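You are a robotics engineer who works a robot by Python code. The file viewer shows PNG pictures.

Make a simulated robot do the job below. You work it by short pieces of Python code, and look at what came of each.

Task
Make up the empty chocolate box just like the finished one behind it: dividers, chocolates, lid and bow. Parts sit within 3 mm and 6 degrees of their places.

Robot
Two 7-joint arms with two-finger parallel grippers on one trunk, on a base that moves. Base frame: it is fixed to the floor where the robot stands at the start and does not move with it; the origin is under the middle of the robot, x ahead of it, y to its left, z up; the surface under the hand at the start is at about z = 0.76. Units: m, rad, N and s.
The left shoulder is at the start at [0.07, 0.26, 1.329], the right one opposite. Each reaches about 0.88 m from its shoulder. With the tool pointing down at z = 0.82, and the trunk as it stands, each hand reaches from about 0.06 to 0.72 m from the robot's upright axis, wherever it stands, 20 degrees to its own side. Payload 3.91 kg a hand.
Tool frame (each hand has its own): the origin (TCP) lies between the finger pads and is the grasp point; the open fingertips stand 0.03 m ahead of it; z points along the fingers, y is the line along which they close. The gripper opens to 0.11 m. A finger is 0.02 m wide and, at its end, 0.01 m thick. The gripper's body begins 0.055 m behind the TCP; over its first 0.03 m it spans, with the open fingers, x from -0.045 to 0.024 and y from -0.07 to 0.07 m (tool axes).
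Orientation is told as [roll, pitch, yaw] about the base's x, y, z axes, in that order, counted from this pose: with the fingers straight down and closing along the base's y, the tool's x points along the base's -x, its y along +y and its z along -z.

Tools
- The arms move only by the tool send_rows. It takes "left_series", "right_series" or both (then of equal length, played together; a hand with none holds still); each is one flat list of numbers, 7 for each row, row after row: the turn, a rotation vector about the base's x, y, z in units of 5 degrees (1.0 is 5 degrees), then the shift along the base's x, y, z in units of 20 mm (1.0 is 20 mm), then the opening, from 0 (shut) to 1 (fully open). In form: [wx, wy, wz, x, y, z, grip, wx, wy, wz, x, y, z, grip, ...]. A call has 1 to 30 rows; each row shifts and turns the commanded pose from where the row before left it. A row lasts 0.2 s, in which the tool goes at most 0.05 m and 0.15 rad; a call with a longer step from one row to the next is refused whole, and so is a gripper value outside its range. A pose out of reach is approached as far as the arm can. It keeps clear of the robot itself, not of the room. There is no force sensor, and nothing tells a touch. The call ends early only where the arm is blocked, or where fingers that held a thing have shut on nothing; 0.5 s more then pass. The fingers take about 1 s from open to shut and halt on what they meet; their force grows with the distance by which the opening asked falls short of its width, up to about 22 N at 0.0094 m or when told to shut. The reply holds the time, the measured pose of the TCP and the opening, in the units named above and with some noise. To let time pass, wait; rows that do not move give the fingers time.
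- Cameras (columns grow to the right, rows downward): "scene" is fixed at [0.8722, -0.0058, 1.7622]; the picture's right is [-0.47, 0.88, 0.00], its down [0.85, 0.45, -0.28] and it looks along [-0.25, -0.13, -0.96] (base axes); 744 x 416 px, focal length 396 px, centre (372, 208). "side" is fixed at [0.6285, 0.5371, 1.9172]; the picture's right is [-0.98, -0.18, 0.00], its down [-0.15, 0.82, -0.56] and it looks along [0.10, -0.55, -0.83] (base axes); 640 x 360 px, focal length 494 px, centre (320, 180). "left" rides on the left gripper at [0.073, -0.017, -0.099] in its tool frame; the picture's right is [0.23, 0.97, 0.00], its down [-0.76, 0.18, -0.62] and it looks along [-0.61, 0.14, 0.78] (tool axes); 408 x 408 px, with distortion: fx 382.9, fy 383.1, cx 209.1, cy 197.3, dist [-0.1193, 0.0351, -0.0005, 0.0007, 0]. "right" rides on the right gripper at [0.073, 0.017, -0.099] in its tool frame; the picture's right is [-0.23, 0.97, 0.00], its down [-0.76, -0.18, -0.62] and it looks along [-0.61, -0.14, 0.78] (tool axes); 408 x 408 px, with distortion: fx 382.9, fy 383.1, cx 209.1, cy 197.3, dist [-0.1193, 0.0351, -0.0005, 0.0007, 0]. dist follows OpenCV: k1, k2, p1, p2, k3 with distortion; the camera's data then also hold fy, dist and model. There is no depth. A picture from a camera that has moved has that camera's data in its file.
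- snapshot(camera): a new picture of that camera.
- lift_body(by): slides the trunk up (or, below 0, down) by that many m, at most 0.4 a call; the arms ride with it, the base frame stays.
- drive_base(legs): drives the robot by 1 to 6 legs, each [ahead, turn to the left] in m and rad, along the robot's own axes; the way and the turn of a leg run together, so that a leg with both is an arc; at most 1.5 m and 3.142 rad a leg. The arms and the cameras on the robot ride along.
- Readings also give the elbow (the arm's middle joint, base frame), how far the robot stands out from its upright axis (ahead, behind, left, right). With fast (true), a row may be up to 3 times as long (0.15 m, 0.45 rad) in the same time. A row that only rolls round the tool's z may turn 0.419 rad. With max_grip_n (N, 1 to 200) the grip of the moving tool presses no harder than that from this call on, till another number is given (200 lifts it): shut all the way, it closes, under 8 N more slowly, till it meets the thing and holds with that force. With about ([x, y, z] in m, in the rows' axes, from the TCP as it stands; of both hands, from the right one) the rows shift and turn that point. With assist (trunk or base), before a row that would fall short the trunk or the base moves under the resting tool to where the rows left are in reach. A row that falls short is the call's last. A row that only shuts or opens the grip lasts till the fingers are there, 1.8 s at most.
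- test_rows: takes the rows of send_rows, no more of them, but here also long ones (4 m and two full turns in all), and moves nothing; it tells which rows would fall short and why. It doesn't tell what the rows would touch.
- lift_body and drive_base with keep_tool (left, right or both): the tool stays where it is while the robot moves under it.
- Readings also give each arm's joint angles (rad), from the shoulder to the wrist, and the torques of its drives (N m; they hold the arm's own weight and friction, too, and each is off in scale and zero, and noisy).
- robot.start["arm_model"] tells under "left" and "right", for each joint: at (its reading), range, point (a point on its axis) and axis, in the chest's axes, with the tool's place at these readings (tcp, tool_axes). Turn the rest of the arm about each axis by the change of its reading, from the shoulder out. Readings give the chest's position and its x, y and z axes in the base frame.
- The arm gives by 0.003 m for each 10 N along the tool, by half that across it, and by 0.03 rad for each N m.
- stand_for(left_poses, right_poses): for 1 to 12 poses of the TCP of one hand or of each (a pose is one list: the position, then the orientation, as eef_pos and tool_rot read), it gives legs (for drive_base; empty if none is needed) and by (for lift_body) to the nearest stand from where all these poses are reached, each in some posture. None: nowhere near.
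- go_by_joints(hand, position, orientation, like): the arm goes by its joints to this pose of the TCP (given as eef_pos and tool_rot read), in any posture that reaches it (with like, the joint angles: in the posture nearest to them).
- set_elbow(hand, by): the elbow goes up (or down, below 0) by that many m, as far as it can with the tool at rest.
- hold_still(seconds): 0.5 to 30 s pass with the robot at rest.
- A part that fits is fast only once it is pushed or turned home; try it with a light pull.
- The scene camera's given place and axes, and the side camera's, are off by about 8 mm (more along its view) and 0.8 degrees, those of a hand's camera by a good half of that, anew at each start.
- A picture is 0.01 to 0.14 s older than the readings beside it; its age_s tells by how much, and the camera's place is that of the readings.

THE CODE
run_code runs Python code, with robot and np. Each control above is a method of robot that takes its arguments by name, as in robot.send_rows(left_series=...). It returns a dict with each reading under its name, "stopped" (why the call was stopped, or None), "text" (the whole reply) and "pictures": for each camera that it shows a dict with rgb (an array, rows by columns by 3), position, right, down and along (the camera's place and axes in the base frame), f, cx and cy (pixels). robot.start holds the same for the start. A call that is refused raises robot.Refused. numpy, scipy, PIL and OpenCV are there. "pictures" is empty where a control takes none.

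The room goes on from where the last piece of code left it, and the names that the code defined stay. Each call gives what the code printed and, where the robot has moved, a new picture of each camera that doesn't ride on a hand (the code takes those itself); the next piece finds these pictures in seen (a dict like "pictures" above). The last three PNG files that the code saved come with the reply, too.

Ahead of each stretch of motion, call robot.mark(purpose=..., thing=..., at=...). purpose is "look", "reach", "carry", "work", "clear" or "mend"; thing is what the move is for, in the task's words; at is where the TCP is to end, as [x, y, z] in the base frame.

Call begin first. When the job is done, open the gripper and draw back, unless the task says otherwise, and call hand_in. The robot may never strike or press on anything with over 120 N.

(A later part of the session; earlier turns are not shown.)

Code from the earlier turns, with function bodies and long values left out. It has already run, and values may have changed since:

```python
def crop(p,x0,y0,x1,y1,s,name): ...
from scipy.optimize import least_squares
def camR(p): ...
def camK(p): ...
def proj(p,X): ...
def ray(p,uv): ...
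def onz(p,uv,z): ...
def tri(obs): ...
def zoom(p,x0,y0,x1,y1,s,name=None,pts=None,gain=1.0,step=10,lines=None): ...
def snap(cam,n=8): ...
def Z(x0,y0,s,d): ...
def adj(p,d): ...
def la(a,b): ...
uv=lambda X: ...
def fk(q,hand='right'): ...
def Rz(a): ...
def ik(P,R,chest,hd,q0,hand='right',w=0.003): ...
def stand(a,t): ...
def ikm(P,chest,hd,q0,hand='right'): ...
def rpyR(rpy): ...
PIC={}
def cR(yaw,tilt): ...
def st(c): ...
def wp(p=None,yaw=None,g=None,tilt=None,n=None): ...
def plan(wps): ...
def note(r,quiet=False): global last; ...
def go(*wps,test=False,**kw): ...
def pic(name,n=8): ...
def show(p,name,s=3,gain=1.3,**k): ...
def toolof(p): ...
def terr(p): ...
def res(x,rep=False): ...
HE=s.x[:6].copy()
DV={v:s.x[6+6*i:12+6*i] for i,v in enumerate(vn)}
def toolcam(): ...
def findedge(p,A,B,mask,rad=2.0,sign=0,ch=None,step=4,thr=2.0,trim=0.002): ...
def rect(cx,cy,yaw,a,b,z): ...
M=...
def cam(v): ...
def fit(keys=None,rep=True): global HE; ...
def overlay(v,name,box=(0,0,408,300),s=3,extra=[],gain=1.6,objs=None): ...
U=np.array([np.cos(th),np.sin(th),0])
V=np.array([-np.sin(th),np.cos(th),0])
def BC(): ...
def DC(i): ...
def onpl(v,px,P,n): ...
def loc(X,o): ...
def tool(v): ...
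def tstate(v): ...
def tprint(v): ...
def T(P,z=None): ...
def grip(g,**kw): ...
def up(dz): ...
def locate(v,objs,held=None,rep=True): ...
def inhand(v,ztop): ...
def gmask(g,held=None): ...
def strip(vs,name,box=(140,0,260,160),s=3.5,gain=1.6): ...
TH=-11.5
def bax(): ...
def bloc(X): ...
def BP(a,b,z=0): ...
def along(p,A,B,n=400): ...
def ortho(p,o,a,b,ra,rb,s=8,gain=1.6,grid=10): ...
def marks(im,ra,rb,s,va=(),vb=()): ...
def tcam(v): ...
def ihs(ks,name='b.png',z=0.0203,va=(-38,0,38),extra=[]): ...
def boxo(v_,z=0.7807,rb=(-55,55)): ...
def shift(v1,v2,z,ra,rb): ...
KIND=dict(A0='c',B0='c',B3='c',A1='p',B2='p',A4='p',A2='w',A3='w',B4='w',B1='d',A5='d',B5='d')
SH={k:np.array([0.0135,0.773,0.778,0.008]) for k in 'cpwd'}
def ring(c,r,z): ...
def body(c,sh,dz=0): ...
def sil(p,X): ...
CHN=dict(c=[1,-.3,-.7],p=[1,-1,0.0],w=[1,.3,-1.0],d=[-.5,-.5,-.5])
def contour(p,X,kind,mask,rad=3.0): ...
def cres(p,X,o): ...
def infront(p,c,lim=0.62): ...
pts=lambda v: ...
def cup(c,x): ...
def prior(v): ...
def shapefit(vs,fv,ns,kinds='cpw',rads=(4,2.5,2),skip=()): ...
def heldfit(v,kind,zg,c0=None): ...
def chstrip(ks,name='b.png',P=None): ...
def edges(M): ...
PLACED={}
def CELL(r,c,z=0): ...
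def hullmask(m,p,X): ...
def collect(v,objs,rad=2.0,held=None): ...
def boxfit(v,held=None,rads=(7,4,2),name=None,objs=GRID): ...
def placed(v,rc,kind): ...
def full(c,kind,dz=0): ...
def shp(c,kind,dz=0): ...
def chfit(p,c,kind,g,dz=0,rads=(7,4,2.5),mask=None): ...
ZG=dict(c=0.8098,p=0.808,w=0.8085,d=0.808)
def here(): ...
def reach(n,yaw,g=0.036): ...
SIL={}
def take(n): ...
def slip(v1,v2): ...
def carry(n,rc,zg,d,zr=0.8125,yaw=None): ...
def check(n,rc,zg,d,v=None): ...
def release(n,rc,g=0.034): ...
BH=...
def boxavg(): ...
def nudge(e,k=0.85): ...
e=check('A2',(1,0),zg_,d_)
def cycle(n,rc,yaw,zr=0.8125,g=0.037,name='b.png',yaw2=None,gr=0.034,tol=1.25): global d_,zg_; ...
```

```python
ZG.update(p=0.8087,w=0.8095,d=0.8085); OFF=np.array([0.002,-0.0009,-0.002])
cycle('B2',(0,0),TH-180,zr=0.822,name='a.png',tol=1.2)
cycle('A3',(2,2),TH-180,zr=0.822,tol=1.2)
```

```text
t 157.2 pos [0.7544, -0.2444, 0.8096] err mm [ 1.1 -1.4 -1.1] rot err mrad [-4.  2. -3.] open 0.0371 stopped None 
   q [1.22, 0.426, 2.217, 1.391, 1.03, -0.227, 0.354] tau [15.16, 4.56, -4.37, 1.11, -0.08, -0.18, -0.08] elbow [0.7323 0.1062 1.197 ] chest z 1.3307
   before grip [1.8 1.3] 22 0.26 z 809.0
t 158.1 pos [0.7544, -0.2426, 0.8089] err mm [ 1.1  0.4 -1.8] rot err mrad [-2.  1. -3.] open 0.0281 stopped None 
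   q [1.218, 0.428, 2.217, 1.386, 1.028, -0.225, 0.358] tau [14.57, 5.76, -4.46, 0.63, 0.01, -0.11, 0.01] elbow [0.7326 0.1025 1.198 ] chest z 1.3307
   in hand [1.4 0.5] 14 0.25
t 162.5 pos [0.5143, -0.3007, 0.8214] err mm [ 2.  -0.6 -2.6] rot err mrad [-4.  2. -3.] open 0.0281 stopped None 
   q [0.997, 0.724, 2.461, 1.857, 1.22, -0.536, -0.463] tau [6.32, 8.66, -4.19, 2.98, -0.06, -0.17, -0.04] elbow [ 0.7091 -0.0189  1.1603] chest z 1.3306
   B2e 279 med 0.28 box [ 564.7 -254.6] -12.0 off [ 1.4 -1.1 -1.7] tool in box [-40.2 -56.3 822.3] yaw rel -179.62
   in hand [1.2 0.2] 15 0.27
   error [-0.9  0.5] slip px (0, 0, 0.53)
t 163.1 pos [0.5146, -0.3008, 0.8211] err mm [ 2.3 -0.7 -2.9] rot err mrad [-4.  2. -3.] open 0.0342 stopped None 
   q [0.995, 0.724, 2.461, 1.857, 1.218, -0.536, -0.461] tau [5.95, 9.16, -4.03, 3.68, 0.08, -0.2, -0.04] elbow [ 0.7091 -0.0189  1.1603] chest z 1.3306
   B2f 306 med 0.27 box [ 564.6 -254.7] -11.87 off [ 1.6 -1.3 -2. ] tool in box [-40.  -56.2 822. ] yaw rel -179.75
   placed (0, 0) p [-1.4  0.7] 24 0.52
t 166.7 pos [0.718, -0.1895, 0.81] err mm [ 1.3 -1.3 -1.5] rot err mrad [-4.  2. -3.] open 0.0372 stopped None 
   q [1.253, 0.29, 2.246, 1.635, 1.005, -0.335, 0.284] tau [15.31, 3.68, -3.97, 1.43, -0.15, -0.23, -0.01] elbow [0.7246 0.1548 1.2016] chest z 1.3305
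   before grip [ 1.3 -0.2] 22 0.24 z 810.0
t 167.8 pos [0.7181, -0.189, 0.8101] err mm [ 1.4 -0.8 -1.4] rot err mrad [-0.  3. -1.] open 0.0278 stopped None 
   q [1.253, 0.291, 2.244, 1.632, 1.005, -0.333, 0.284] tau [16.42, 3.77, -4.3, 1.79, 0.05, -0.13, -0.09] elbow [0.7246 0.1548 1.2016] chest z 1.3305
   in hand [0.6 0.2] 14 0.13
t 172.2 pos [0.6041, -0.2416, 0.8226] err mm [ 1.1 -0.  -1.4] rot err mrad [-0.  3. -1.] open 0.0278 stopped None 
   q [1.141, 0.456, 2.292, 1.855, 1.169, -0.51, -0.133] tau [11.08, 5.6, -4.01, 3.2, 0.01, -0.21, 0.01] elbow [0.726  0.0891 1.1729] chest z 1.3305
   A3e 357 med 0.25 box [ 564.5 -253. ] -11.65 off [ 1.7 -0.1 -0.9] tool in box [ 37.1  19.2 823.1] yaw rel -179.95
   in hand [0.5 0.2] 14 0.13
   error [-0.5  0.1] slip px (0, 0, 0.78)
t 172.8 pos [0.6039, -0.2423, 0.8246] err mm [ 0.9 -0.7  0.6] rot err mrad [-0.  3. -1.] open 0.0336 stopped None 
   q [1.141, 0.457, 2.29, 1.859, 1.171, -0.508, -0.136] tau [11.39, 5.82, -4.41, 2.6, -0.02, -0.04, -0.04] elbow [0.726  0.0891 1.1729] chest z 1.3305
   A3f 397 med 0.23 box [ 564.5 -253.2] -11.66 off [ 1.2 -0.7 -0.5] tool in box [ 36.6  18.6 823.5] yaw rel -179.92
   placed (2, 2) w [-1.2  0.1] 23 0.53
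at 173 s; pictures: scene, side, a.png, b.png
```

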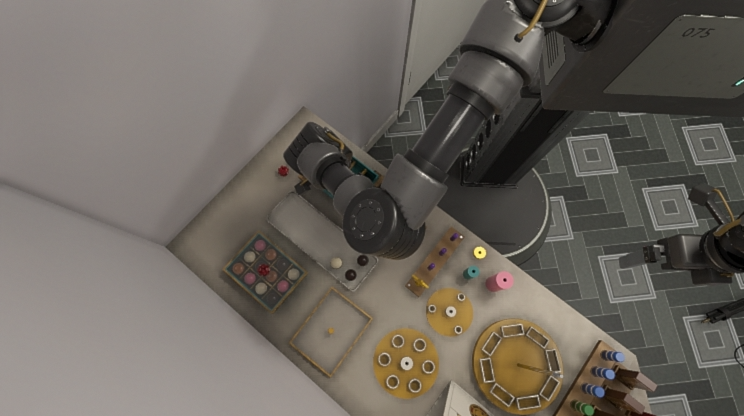

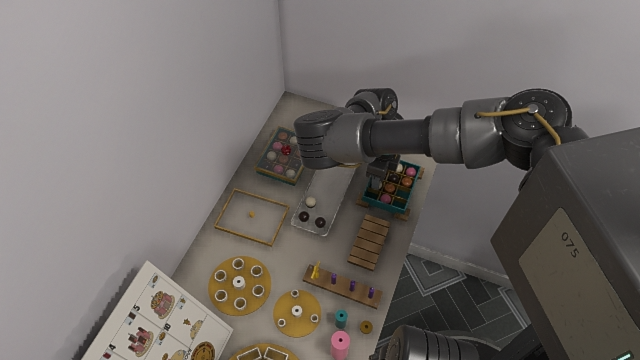

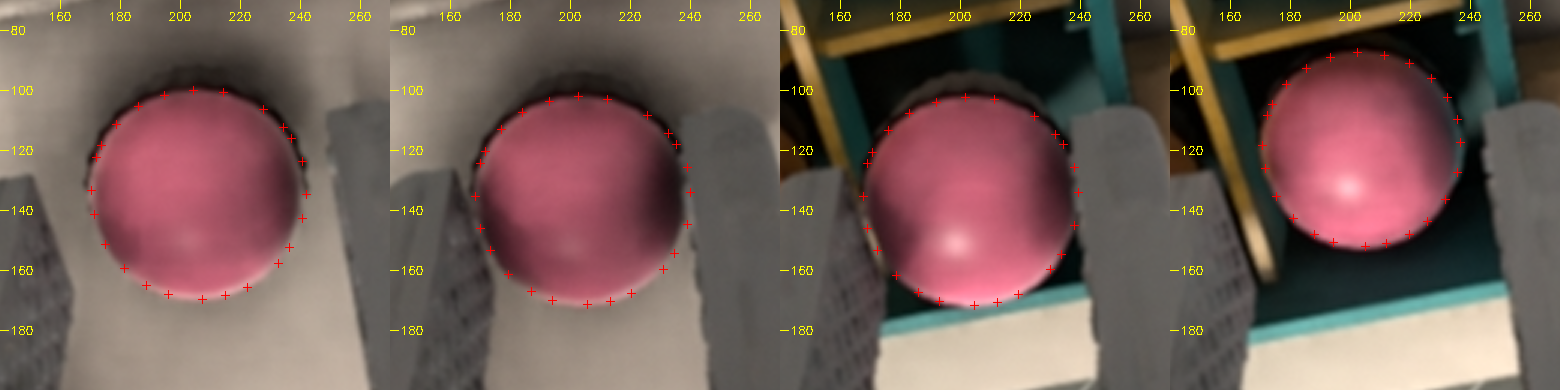

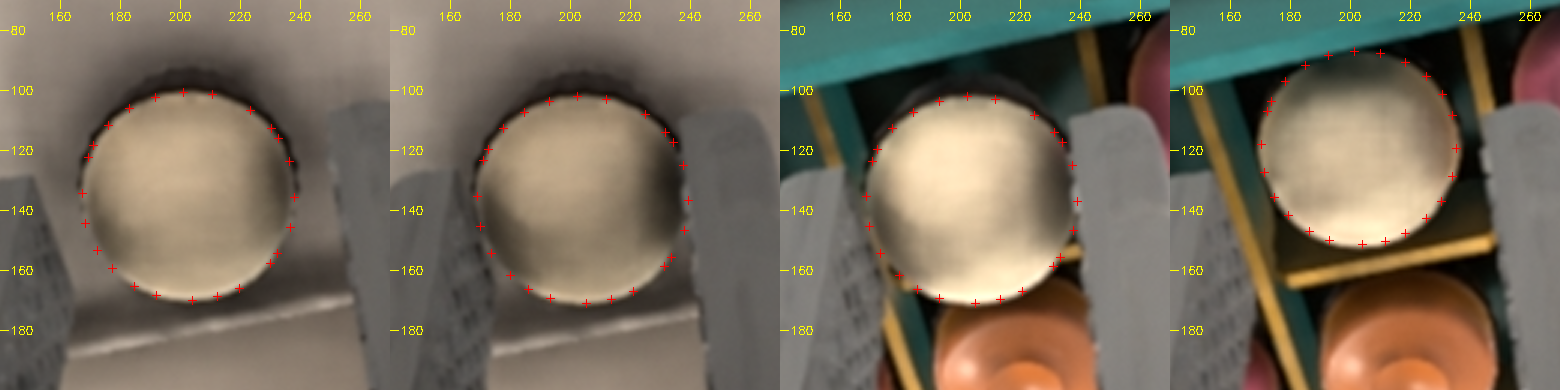

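```python
OFF=np.array([0.0013,-0.0006,-0.0014])
cycle('A5',(0,2),TH-180,zr=0.822,name='a.png',tol=1.2)
cycle('B4',(0,3),TH-180,zr=0.822,tol=1.2)
```

```text
t 176.4 pos [0.7359, -0.0964, 0.8094] err mm [-0.2 -1.4 -0.5] rot err mrad [ 2. -2. -2.] open 0.0367 stopped None 
   q [1.283, 0.045, 2.211, 1.693, 0.977, -0.358, 0.489] tau [17.61, 2.08, -4.25, 1.3, -0.06, -0.24, -0.01] elbow [0.6891 0.2459 1.2035] chest z 1.3291
   before grip [1.3 0.9] 15 0.09 z 809.1
t 177.3 pos [0.7362, -0.0964, 0.809] err mm [ 0.1 -1.4 -0.9] rot err mrad [ 2. -1. -2.] open 0.0279 stopped None 
   q [1.281, 0.047, 2.211, 1.691, 0.977, -0.358, 0.49] tau [17.63, 2.79, -3.86, 1.66, 0.04, -0.11, -0.08] elbow [0.6891 0.2459 1.2035] chest z 1.3291
   in hand [ 2.2 -0.8] 10 0.8
t 181.6 pos [0.5298, -0.2279, 0.8223] err mm [ 2.2 -1.7 -1.1] rot err mrad [ 2. -1. -2.] open 0.0278 stopped None 
   q [1.061, 0.532, 2.429, 2.03, 1.239, -0.641, -0.431] tau [8.6, 7.14, -3.79, 4.07, -0.01, -0.01, -0.09] elbow [0.7155 0.0541 1.1543] chest z 1.3282
   A5e 323 med 0.32 box [ 564.7 -253.7] -11.5 off [ 1.3 -0.6 -0.9] tool in box [-40.5  19.2 822.5] yaw rel -180.11
   error [-0.2  0.2] slip px (-2, -3, 0.45)
Traceback (most recent call last):
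  File "code62", line 3, in <module>
    cycle('A5',(0,2),TH-180,zr=0.822,name='a.png',tol=1.2)
    ~~~~~^^^^^^^^^^^^^^^^^^^^^^^^^^^^^^^^^^^^^^^^^^^^^^^^^
  File "code60", line 8, in cycle
    assert np.hypot(*e)<2.8 and still
           ^^^^^^^^^^^^^^^^^^^^^^^^^^
AssertionError
at 182 s; pictures: scene, side, a.png
```

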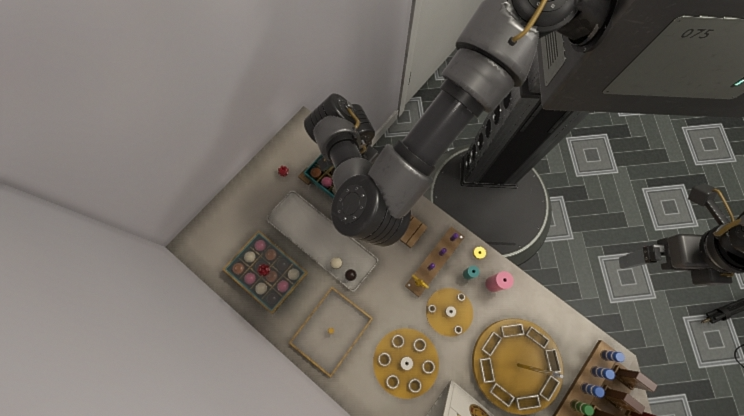

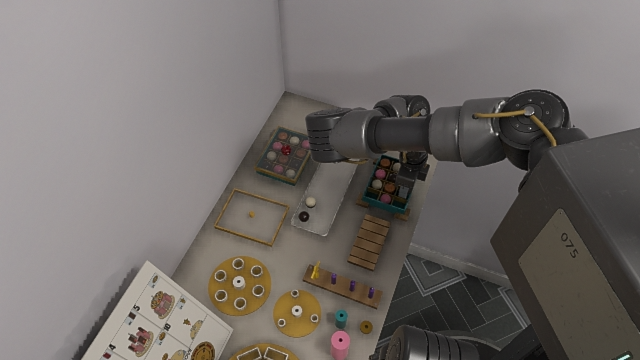

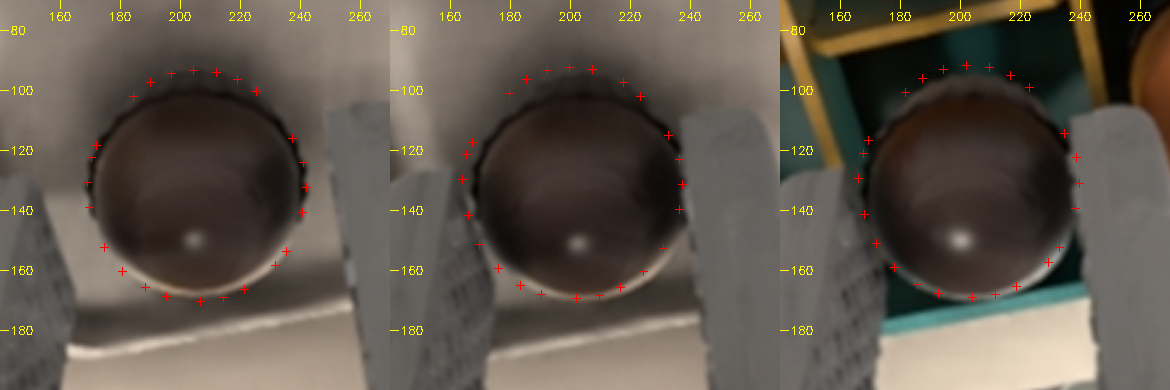

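```python
d_[0]=0.0012; nudge([-1.2,0.2]); e=check('A5',(0,2),zg_,d_); assert np.hypot(*e)<1.3
release('A5',(0,2)); chstrip(['A5'+s for s in 'abef'],'a.png',P=SIL)
cycle('B4',(0,3),TH-180,zr=0.822,tol=1.2)
```

```text
t 182.2 pos [0.5296, -0.2277, 0.822] err mm [ 1.1 -1.1 -1.4] rot err mrad [ 2. -2. -2.] open 0.0278 stopped None 
   q [1.063, 0.531, 2.429, 2.028, 1.236, -0.641, -0.426] tau [8.95, 6.11, -4.07, 3.99, -0.09, -0.03, -0.04] elbow [0.7157 0.056  1.1531] chest z 1.3282
   A5e 325 med 0.34 box [ 564.8 -253.9] -11.49 off [ 1.3 -0.5 -1.3] tool in box [-39.6  19.3 822.1] yaw rel -180.12
   error [-0.4  0.3] slip px (0, -1, 0.53)
t 182.7 pos [0.5299, -0.2279, 0.8218] err mm [ 1.4 -1.3 -1.6] rot err mrad [ 2. -1.  0.] open 0.0337 stopped None 
   q [1.063, 0.531, 2.428, 2.026, 1.236, -0.639, -0.424] tau [9.01, 6.33, -4.02, 4.3, 0.07, -0.13, -0.05] elbow [0.7172 0.056  1.1504] chest z 1.3282
   A5f 353 med 0.31 box [ 564.5 -253.9] -11.48 off [ 1.4 -0.6 -1.4] tool in box [-39.2  19.3 822. ] yaw rel -180.07
t 186.4 pos [0.7741, -0.1527, 0.8096] err mm [ 1.  -1.3 -1.3] rot err mrad [ 2. -1. -2.] open 0.0369 stopped None 
   q [1.279, 0.215, 2.203, 1.499, 0.986, -0.244, 0.482] tau [18.2, 3.08, -4.92, 1.07, 0.12, -0.2, -0.09] elbow [0.7163 0.1843 1.2049] chest z 1.3286
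   before grip [ 0.6 -0.5] 20 0.06 z 809.5
t 187.3 pos [0.7746, -0.1528, 0.8096] err mm [ 1.5 -1.4 -1.3] rot err mrad [ 2. -1. -2.] open 0.0282 stopped None 
   q [1.279, 0.216, 2.203, 1.497, 0.986, -0.243, 0.483] tau [17.5, 3.78, -4.37, 0.66, 0.08, -0.1, -0.1] elbow [0.7163 0.1843 1.2049] chest z 1.3287
   in hand [0.2 0.2] 15 0.22
t 191.6 pos [0.5381, -0.1894, 0.8212] err mm [ 0.8  0.1 -2.2] rot err mrad [ 2. -1. -2.] open 0.0282 stopped None 
   q [1.087, 0.415, 2.414, 2.091, 1.236, -0.688, -0.363] tau [9.63, 5.12, -3.02, 4.34, -0.12, -0.21, -0.02] elbow [0.7122 0.099  1.1528] chest z 1.3285
   B4e 220 med 0.2 box [ 564.5 -253.5] -11.63 off [ 0.6 -0.6 -0.2] tool in box [-38.9  56.8 823.2] yaw rel -179.96
   in hand [0.2 0.1] 14 0.03
   error [-0.7 -0.3] slip px (0, 0, 0.62)
t 192.2 pos [0.5383, -0.1894, 0.821] err mm [ 1.   0.1 -2.4] rot err mrad [ 2. -1. -2.] open 0.0337 stopped None 
   q [1.087, 0.415, 2.414, 2.089, 1.234, -0.686, -0.361] tau [10.12, 5.2, -3.64, 4.7, 0.06, -0.18, -0.03] elbow [0.7122 0.099  1.1528] chest z 1.3285
   B4f 242 med 0.2 box [ 564.3 -253.5] -11.64 off [ 0.8 -0.6 -0.8] tool in box [-38.5  56.8 822.6] yaw rel -179.94
   placed (0, 3) w [-1.3 -0.1] 24 0.46
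at 192 s; pictures: scene, side, a.png, b.png
```

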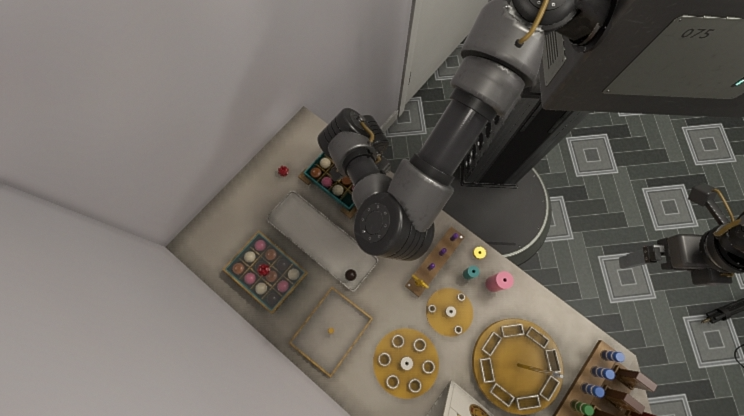

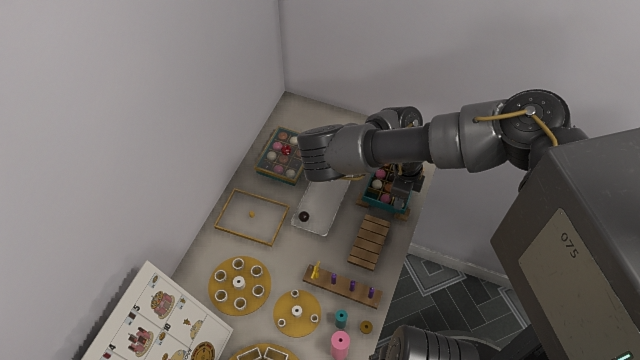

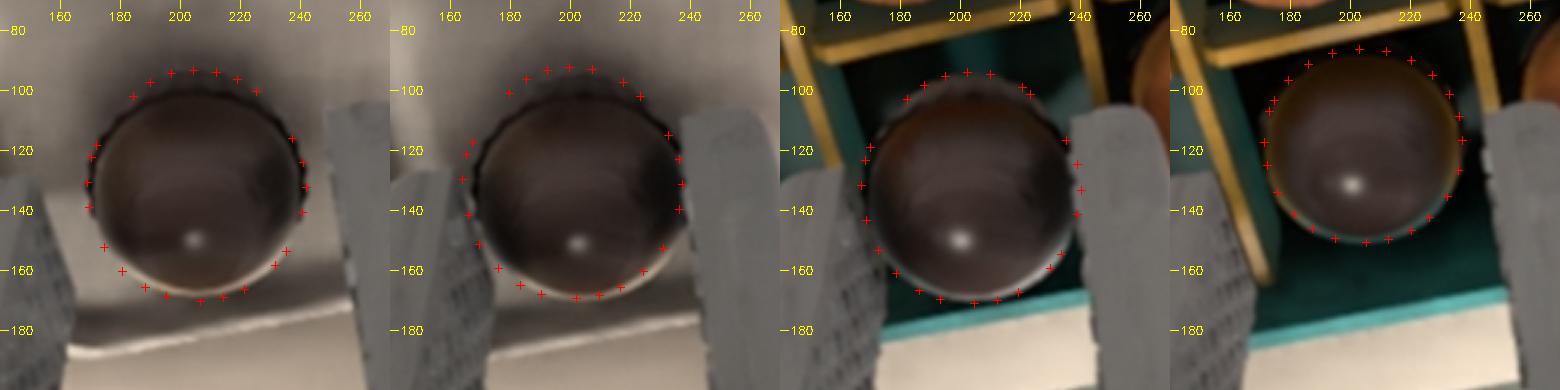

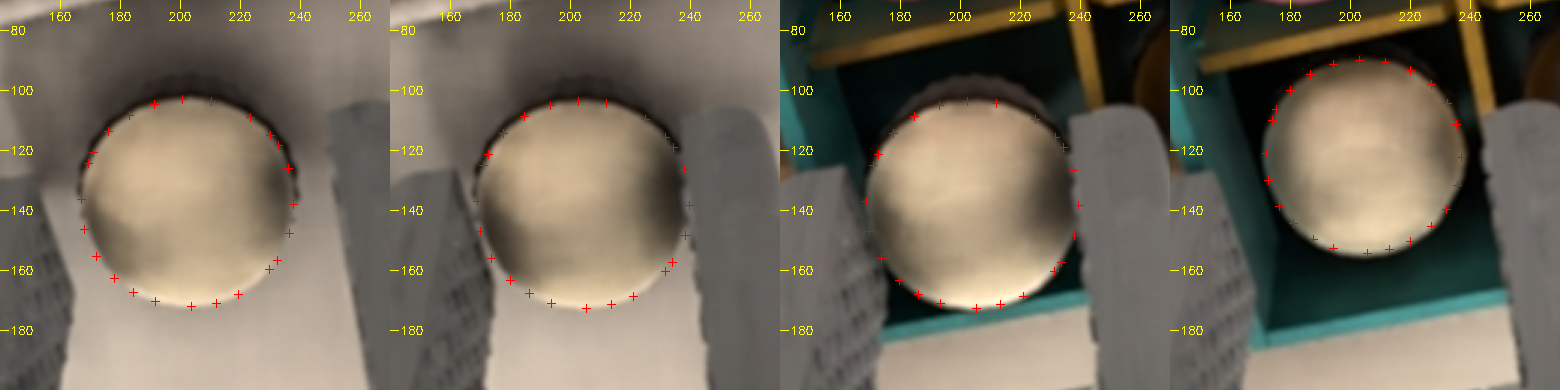

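```python
OFF=np.array([0.001,-0.0007,-0.0012])
d1=reach('B5',TH-180,0.037); assert np.abs(d1).max()<2.9
zg_,d_=take('B5'); d_[0]=0.5*(d1[0]/1000+d_[0])-0.0004; boxavg(); e=carry('B5',(2,3),zg_,d_,0.822); chstrip(['B5'+s for s in 'abe'],P=SIL)
```

```text
t 196.0 pos [0.7841, -0.1036, 0.8083] err mm [ 1.9  0.6 -1.4] rot err mrad [ 2. -1. -2.] open 0.037 stopped None 
   q [1.306, 0.113, 2.215, 1.52, 0.948, -0.232, 0.569] tau [19.08, 2.46, -4.29, 0.89, -0.03, -0.18, -0.09] elbow [0.7059 0.223  1.2117] chest z 1.3285
   before grip [1.4 1.9] 21 1.23 z 808.8
t 197.1 pos [0.784, -0.1039, 0.8086] err mm [ 1.8  0.3 -1.1] rot err mrad [ 2.  3. -2.] open 0.0279 stopped None 
   q [1.307, 0.113, 2.215, 1.522, 0.948, -0.232, 0.567] tau [19.25, 3.35, -4.42, 0.89, 0.04, -0.21, -0.14] elbow [0.7059 0.223  1.2117] chest z 1.3285
   in hand [1.2 0.1] 9 0.14
t 201.4 pos [0.6137, -0.2062, 0.8221] err mm [ 2.4 -1.5 -1.1] rot err mrad [ 2.  3. -2.] open 0.0279 stopped None 
   q [1.157, 0.346, 2.272, 1.915, 1.173, -0.545, -0.073] tau [12.52, 4.83, -4.12, 3.91, 0.03, -0.22, -0.13] elbow [0.7188 0.1309 1.1714] chest z 1.3302
   B5e 268 med 0.17 box [ 564.5 -253.3] -11.59 off [ 1.4 -0.6 -0.4] tool in box [ 37.6  56.6 822.8] yaw rel -180.0
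   error [ 0.4 -0.4] slip px (1, 2, 0.55)
at 201 s; pictures: scene, side, b.png
```

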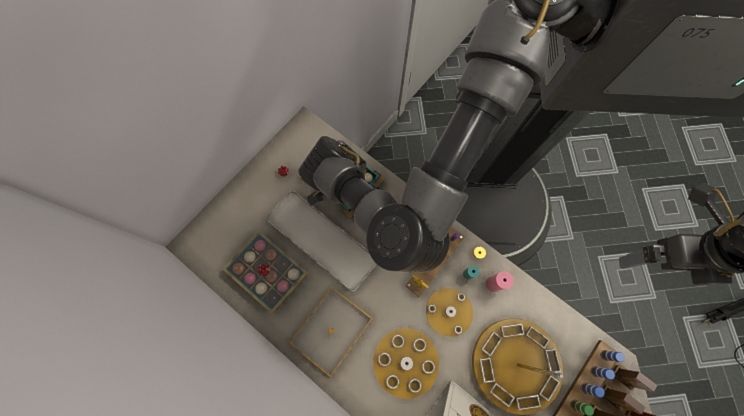

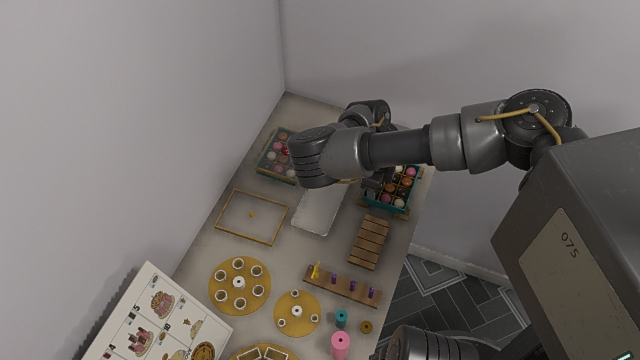

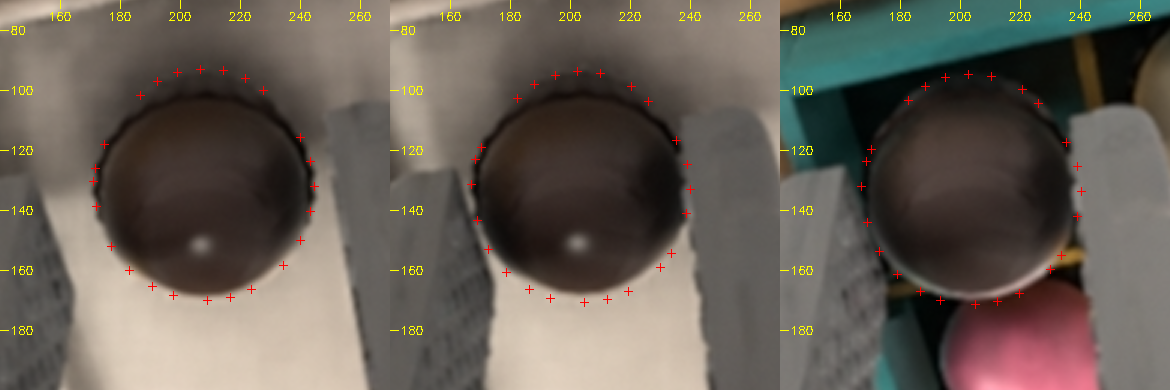

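```python
release('B5',(2,3))
KN=np.array([0.9212,-0.0838,0])
robot.mark(purpose='reach',thing='lid',at=(KN+[0,0,0.805]).tolist())
go(wp(up(0.012),n=2),wp(T(BP(0.066,0.068),0.885),TH-176,n=3))
pic('full'); boxfit('full',rads=(4,2))
def allpts(v,dz=-0.0012): return np.vstack([sil(cam(v),body(CELL(*rc),SH[k],dz)) for rc,k in PLACED.items() if infront(cam(v),CELL(*rc),0.7)])
zoom(PIC['full'],60,0,408,230,3.6,'a.png',gain=2.0,pts=allpts('full'),step=20)
go(wp(T(KN-0.03*U-0.01*V,0.885),-125,g=0.03),wp(T(KN,0.85),-99.2),wp(T(KN,0.805)),test=True)
```

```text
t 202.2 pos [0.6138, -0.2062, 0.822] err mm [ 2.5 -1.5 -1.2] rot err mrad [ 2.  3. -2.] open 0.0338 stopped None 
   q [1.157, 0.346, 2.272, 1.915, 1.173, -0.545, -0.073] tau [12.15, 5.24, -4.11, 3.85, 0.02, -0.12, -0.1] elbow [0.7188 0.1309 1.1714] chest z 1.3302
   B5f 312 med 0.17 box [ 564.5 -253.2] -11.58 off [ 1.5 -0.6 -0.5] tool in box [ 37.8  56.6 822.7] yaw rel -180.0
t 203.7 pos [0.6442, -0.1991, 0.8851] err mm [ 2.4  0.1 -1.1] rot err mrad [-1.  4. -1.] open 0.0338 stopped None 
   q [1.318, 0.326, 2.122, 2.03, 1.248, -0.417, -0.211] tau [14.54, 3.85, -4.65, 3.11, 0.13, -0.06, -0.08] elbow [0.7352 0.1466 1.2281] chest z 1.3301
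   full 536 med 0.22 box [ 563.8 -253.6] -11.55 off [ 1.7  0.3 -0.1] tool in box [ 67.1  69.6 886.1] yaw rel -176.0
16 every row is in reach
at 204 s; pictures: scene, side, b.png, a.png
```

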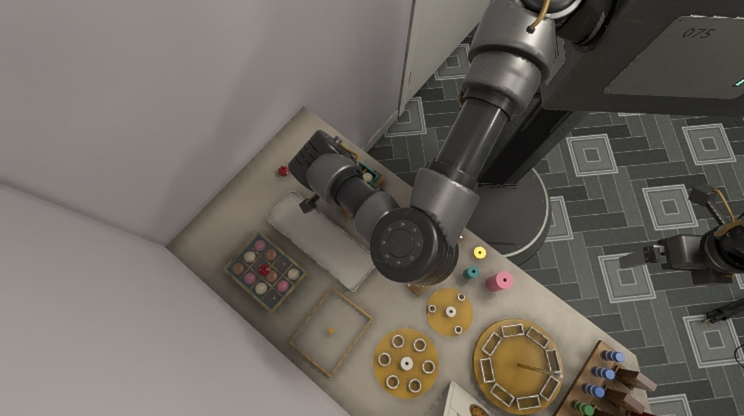

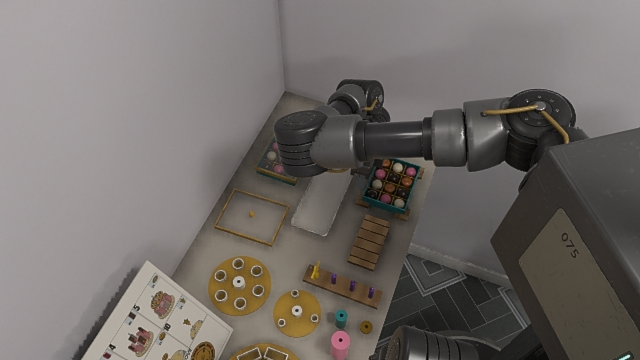

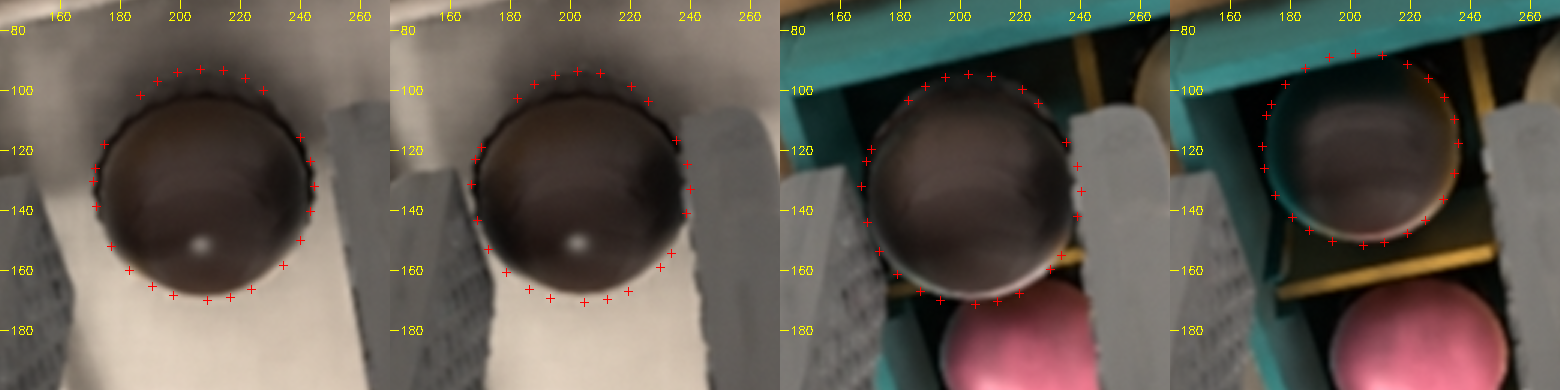

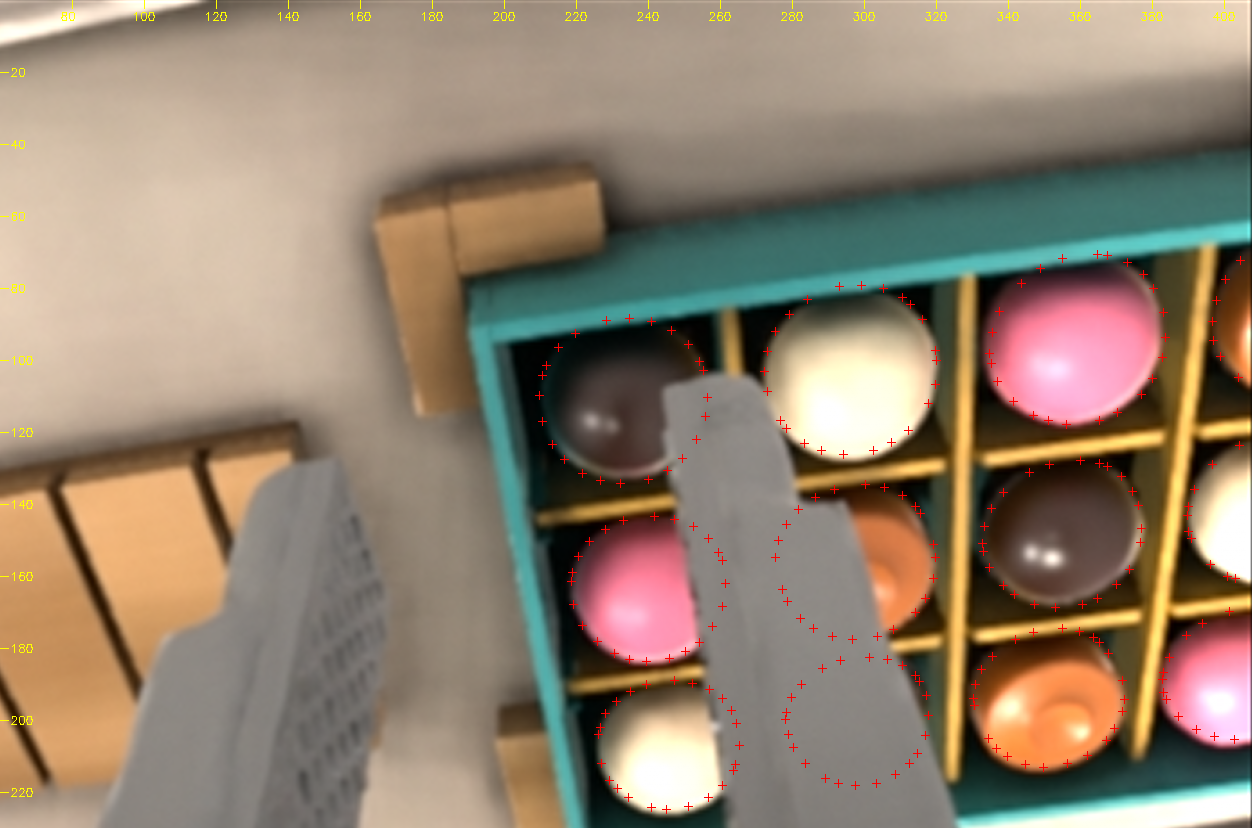

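```python
OFF=np.array([0.0015,-0.0005,-0.0008])
go(wp(T(KN-0.022*U-0.004*V,0.89),-116,g=0.028,n=11)); pic('l1'); DV['l1']=prior('l1'); show(PIC['l1'],'a.png',gain=1.5)
go(wp(T(KN,0.846),-99.2,n=4),wp(n=1)); pic('l2'); DV['l2']=prior('l2'); show(PIC['l2'],'b.png',gain=1.5)
_=zoom(snap('scene'),215,130,390,320,6,'c.png',gain=1.8)
```

```text
t 206.3 pos [0.899, -0.0841, 0.8902] err mm [ 1.7 -1.3 -0.6] rot err mrad [1. 3. 2.] open 0.0279 stopped None 
   q [1.375, 0.138, 1.939, 1.171, 1.187, -0.049, -0.442] tau [21.57, 1.54, -4.88, -0.53, 0.04, -0.14, -0.07] elbow [0.7178 0.2172 1.2468] chest z 1.3297
t 207.6 pos [0.9203, -0.0835, 0.8444] err mm [ 0.6 -0.2 -2.4] rot err mrad [ 6.  2. -4.] open 0.0279 stopped None 
   q [1.267, 0.227, 1.955, 0.86, 1.148, -0.031, -0.532] tau [22.34, 3.86, -3.47, -1.32, 0.05, -0.07, -0.05] elbow [0.719  0.1767 1.2127] chest z 1.3297
at 208 s; pictures: scene, side, a.png, b.png, c.png
```

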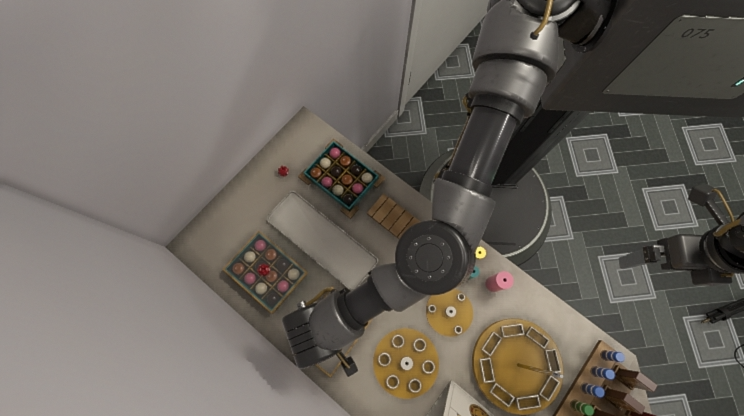

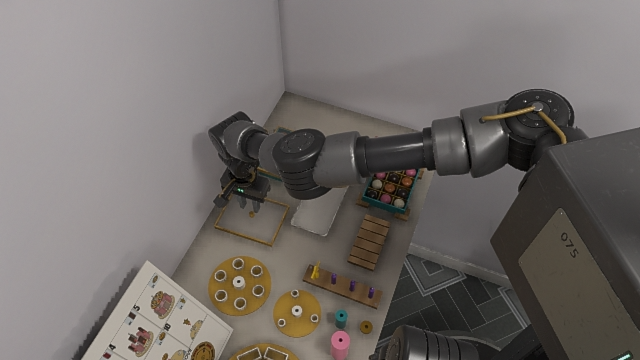

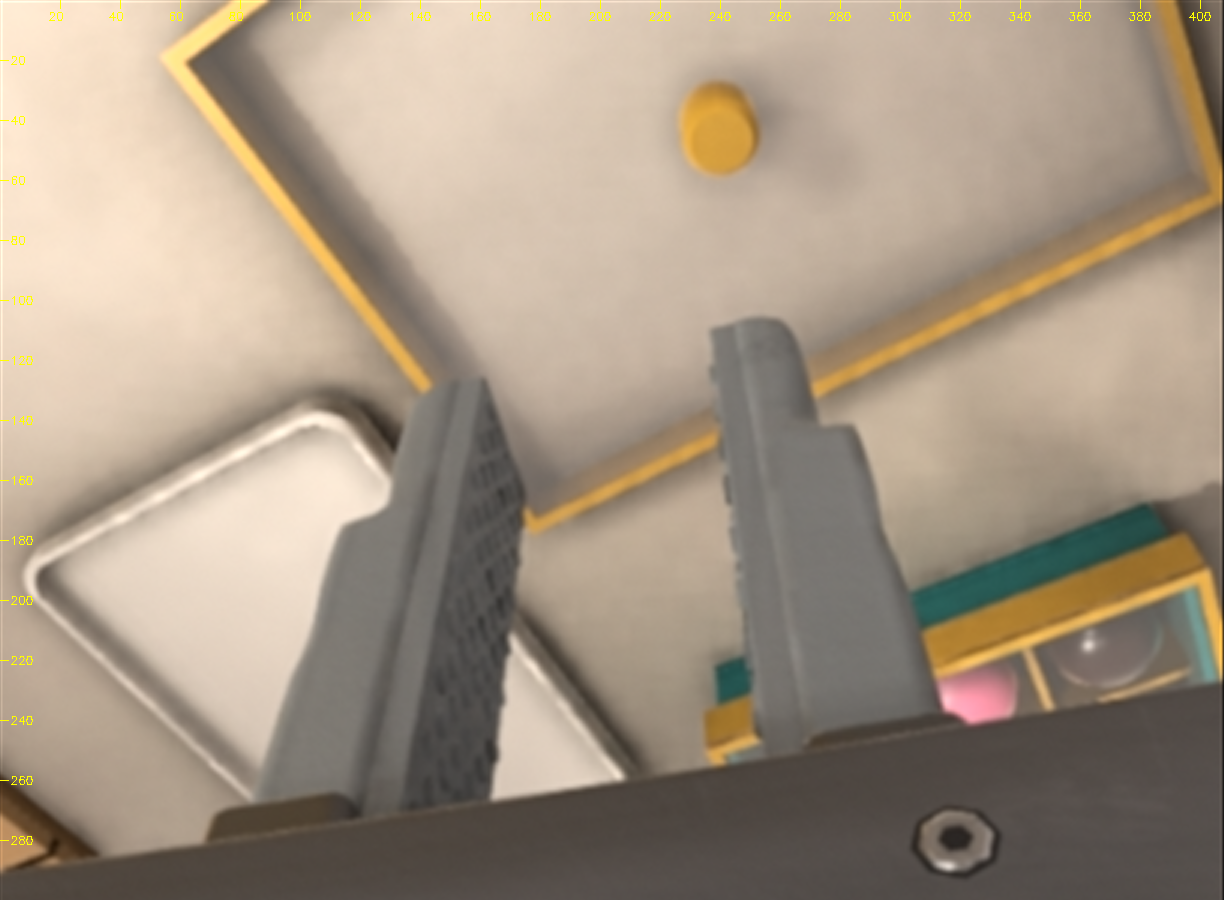

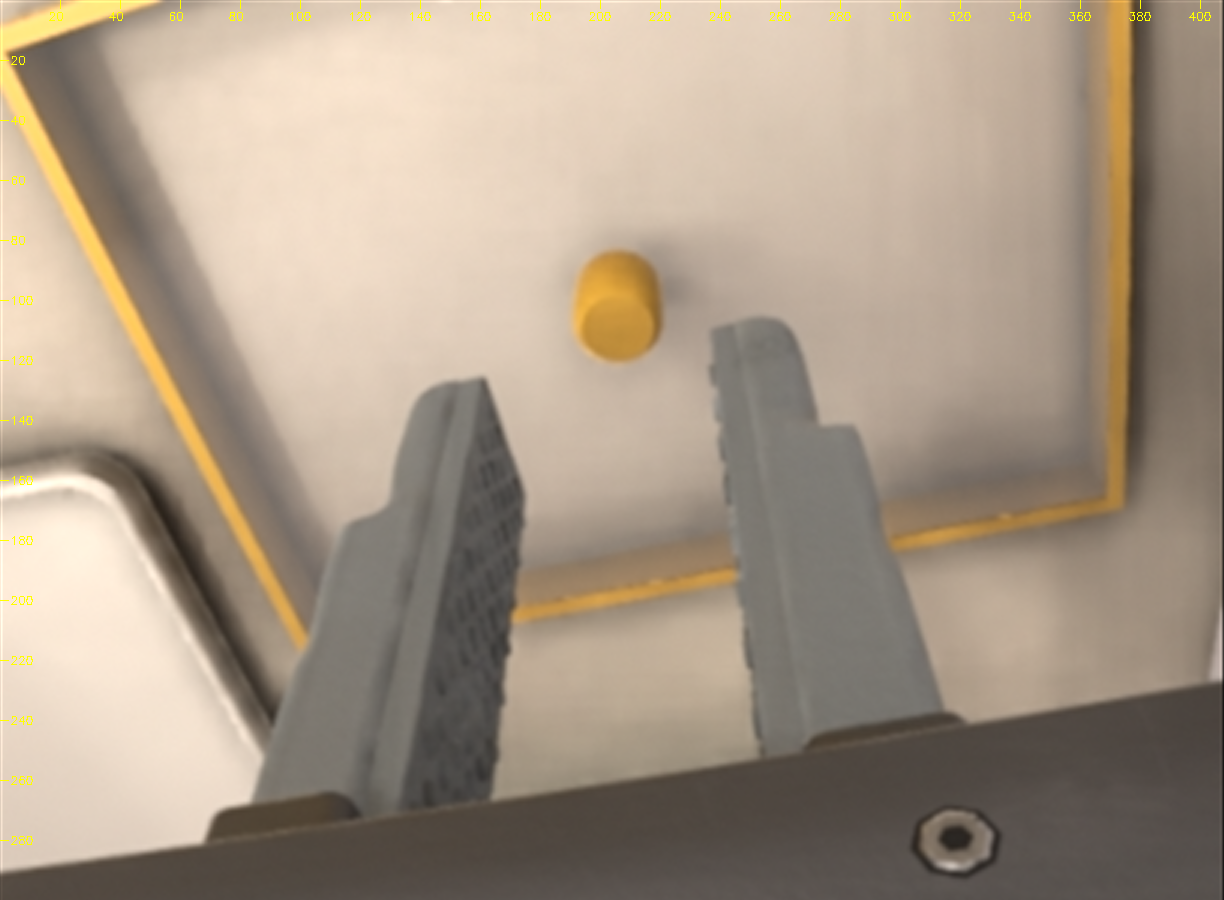

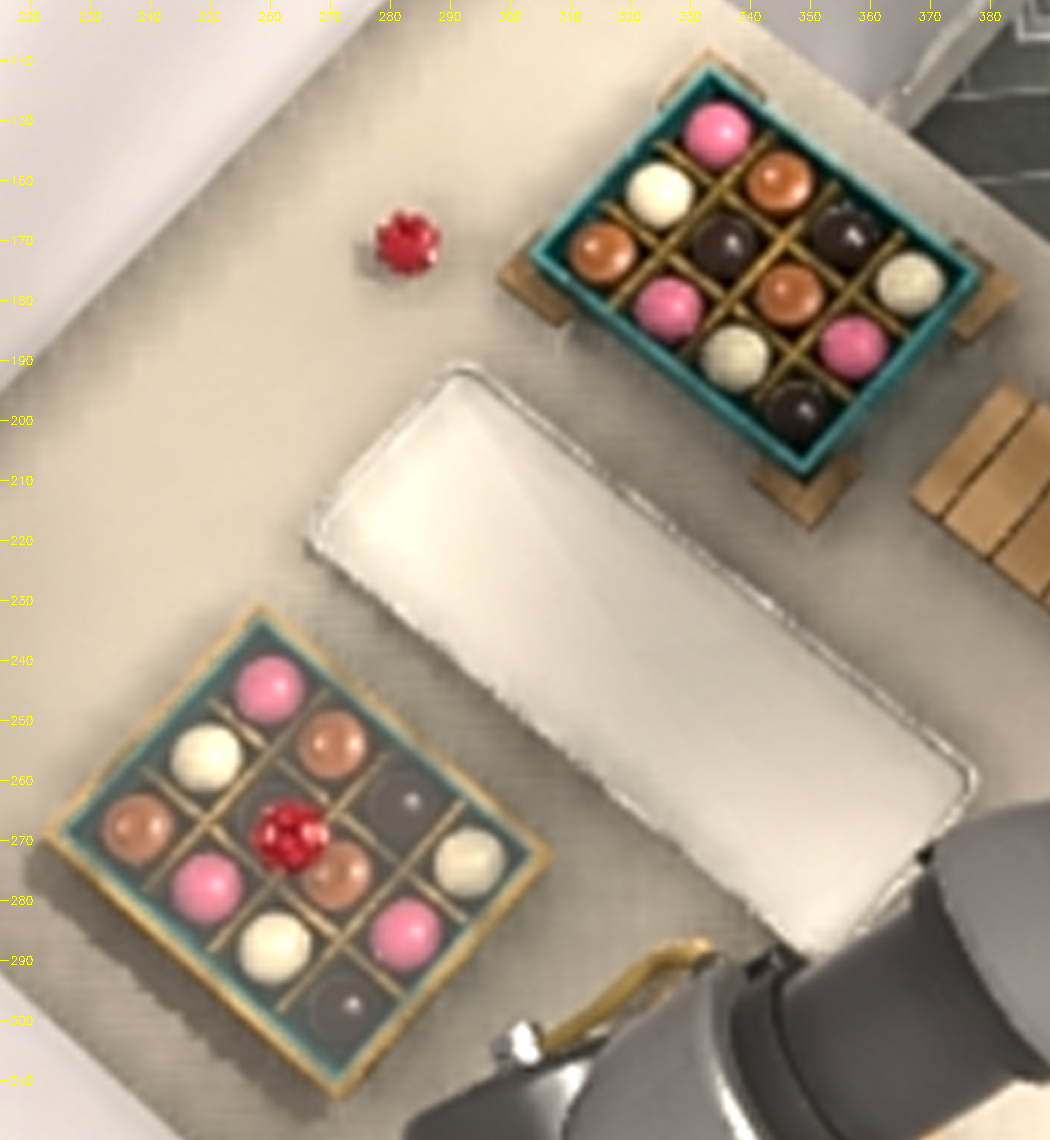

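```python
LM=dict(x=0.9212,y=-0.0838,yaw=np.radians(-9.2),a=0.0825,b=0.0635,t=0.003,z=0.772,kr=0.007,kz=0.786)
def ledges(L):
    E={}
    for k,e in enumerate(rect(L['x'],L['y'],L['yaw'],L['a'],L['b'],L['z'])): E['o',k]=e
    for k,e in enumerate(rect(L['x'],L['y'],L['yaw'],L['a']-L['t'],L['b']-L['t'],L['z'])): E['i',k]=(e[0],e[1],-e[2])
    return E
def knob(L): return np.vstack([ring([L['x'],L['y']],L['kr'],L['z']),ring([L['x'],L['y']],L['kr'],L['kz'])])
CHN['k']=[.6,.1,-1]
def lcollect(p,L,m,rad,E=None):
    O={}
    for key,(A,B,n) in (E or ledges(L)).items():
        dist=(p['position']-A)@n; facing=dist<0 and key[0]=='o'
        o=findedge(p,A,B,m,rad,n,[.7,.6,.2] if facing else [.8,.2,-1],trim=0.004)
        if len(o): O[key]=o
    return O
def lidfit(L,vs,keys,withknob=True,rads=(4,2.5,2)):
    d0={v:(DV[v].copy() if v in('s1','R0','c1h','c1a') else prior(v)) for v in vs}
    for rad in rads:
        Os={v:lcollect(cam(v),L,gmask(PIC[v]['r']['right_opening']),rad if v not in('s1','R0') else 2.5) for v in vs}
        Ks={v:contour(cam(v),knob(L),'k',gmask(PIC[v]['r']['right_opening']),rad) for v in vs if withknob}
        def f(x):
            Lx={**L,**dict(zip(keys,x))}; E=ledges(Lx); r=[]
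            for v,d in zip(vs,x[len(keys):].reshape(-1,6)):
                q=adj(PIC[v],HE+d); r.append((d-d0[v])/np.array([.0005]*3+[.001]*3))
                for k,o in Os[v].items():
                    z=((proj(q,E[k][0]+np.outer(o[:,0],E[k][1]-E[k][0]))-o[:,1:3])*o[:,3:5]).sum(1)/0.3; r.append(min(1,np.sqrt(5/len(o)))*z/(1+z*z/2)**0.25)
                if v in Ks and len(Ks[v])>8: r.append(cres(q,knob(Lx),Ks[v])/0.6)
            return np.concatenate(r)
        s=least_squares(f,np.r_[[L[k] for k in keys],np.concatenate([DV[v] for v in vs])],x_scale=1e-3,max_nfev=20); L.update(zip(keys,s.x)); DV.update(zip(vs,s.x[len(keys):].reshape(-1,6)))
    sd=np.sqrt(np.diag(np.linalg.inv(s.jac.T@s.jac)))
    print({k:(round(float(np.degrees(L[k])),2) if 'yaw' in k else round(float(L[k])*1000,2),round(float(e)*1000,1)) for k,e in zip(keys,sd)},[np.round((DV[v]-d0[v])*1000,1) for v in vs])
lidfit(LM,['s1','l1','l2'],list(LM))
FM={**LM,'x':0.8735,'y':-0.2957,'yaw':np.radians(78.4),'z':0.792}
lidfit(FM,['s1','l1','R0','c1h'],['x','y','yaw','z'],False)
def lshow(p,Es,name,box=(0,0,408,300),s=3,gain=1.5,pts=None):
    Ls=[]
    for (A,B,n) in Es:
        X=np.linspace(A,B,30); c=(X-p['position'])@camR(p).T; ok=(c[:,2]>0.03)&(np.abs(c[:,0]/c[:,2])<0.75)&(np.abs(c[:,1]/c[:,2])<0.75)
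        if ok.sum()>1: Ls.append([X[ok][0],X[ok][-1]])
    return zoom(p,*box,s,name,gain=gain,step=20,lines=Ls,pts=pts)
lshow(cam('l2'),ledges(LM).values(),'a.png',pts=sil(cam('l2'),knob(LM))); lshow(cam('c1h'),ledges(FM).values(),'b.png',(310,30,408,130),10)
FC=np.array([FM['x'],FM['y'],0]); fv_=np.array([np.cos(FM['yaw']),np.sin(FM['yaw']),0])
print('skirt bottom',loc(onpl('c1h',[(337.5,64),(400,52)],FC+FM['a']*fv_,fv_),FC),loc(onpl('l1',[(395,178),(330,201)],FC+FM['a']*fv_,fv_),FC)); tprint('l2')
```

```text
{'x': (921.42, 0.3), 'y': (-84.09, 0.4), 'yaw': (-8.82, 1.0), 'a': (82.81, 0.3), 'b': (63.57, 0.2), 't': (3.35, 0.0), 'z': (773.02, 0.7), 'kr': (6.82, 0.1), 'kz': (784.27, 0.8)} [array([-0. ,  0. , -0. , -0. , -0. , -0.1]), array([-0.4, -0. ,  0.2, -0. , -1.4,  1.8]), array([ 0.4,  0.1, -0.2,  0.8,  1.7, -1.4])]
{'x': (874.06, 0.4), 'y': (-295.84, 0.5), 'yaw': (78.4, 2.0), 'z': (792.64, 0.7)} [array([ 0.2,  0.1,  0. , -0.3,  0.3,  0. ]), array([-0.8,  0.1,  0.4,  0. , -1.1,  0.3]), array([-0.1,  0.1,  0. , -0.3, -0.3,  0. ]), array([ 0.5, -0.1, -0.2,  0. ,  0.5,  0. ])]
skirt bottom [[-63.1  82.9 779.7]
 [-34.9  82.9 779.7]] [[ 63.2  82.7 779. ]
 [ 15.2  82.8 777.8]]
l2 true [921.2 -83.5 845.4] yaw -99.31 off [ 1.5 -0.2 -1.4] rot off deg [ 0.36  0.03 -0.11]
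at 208 s; pictures: a.png, b.png
```

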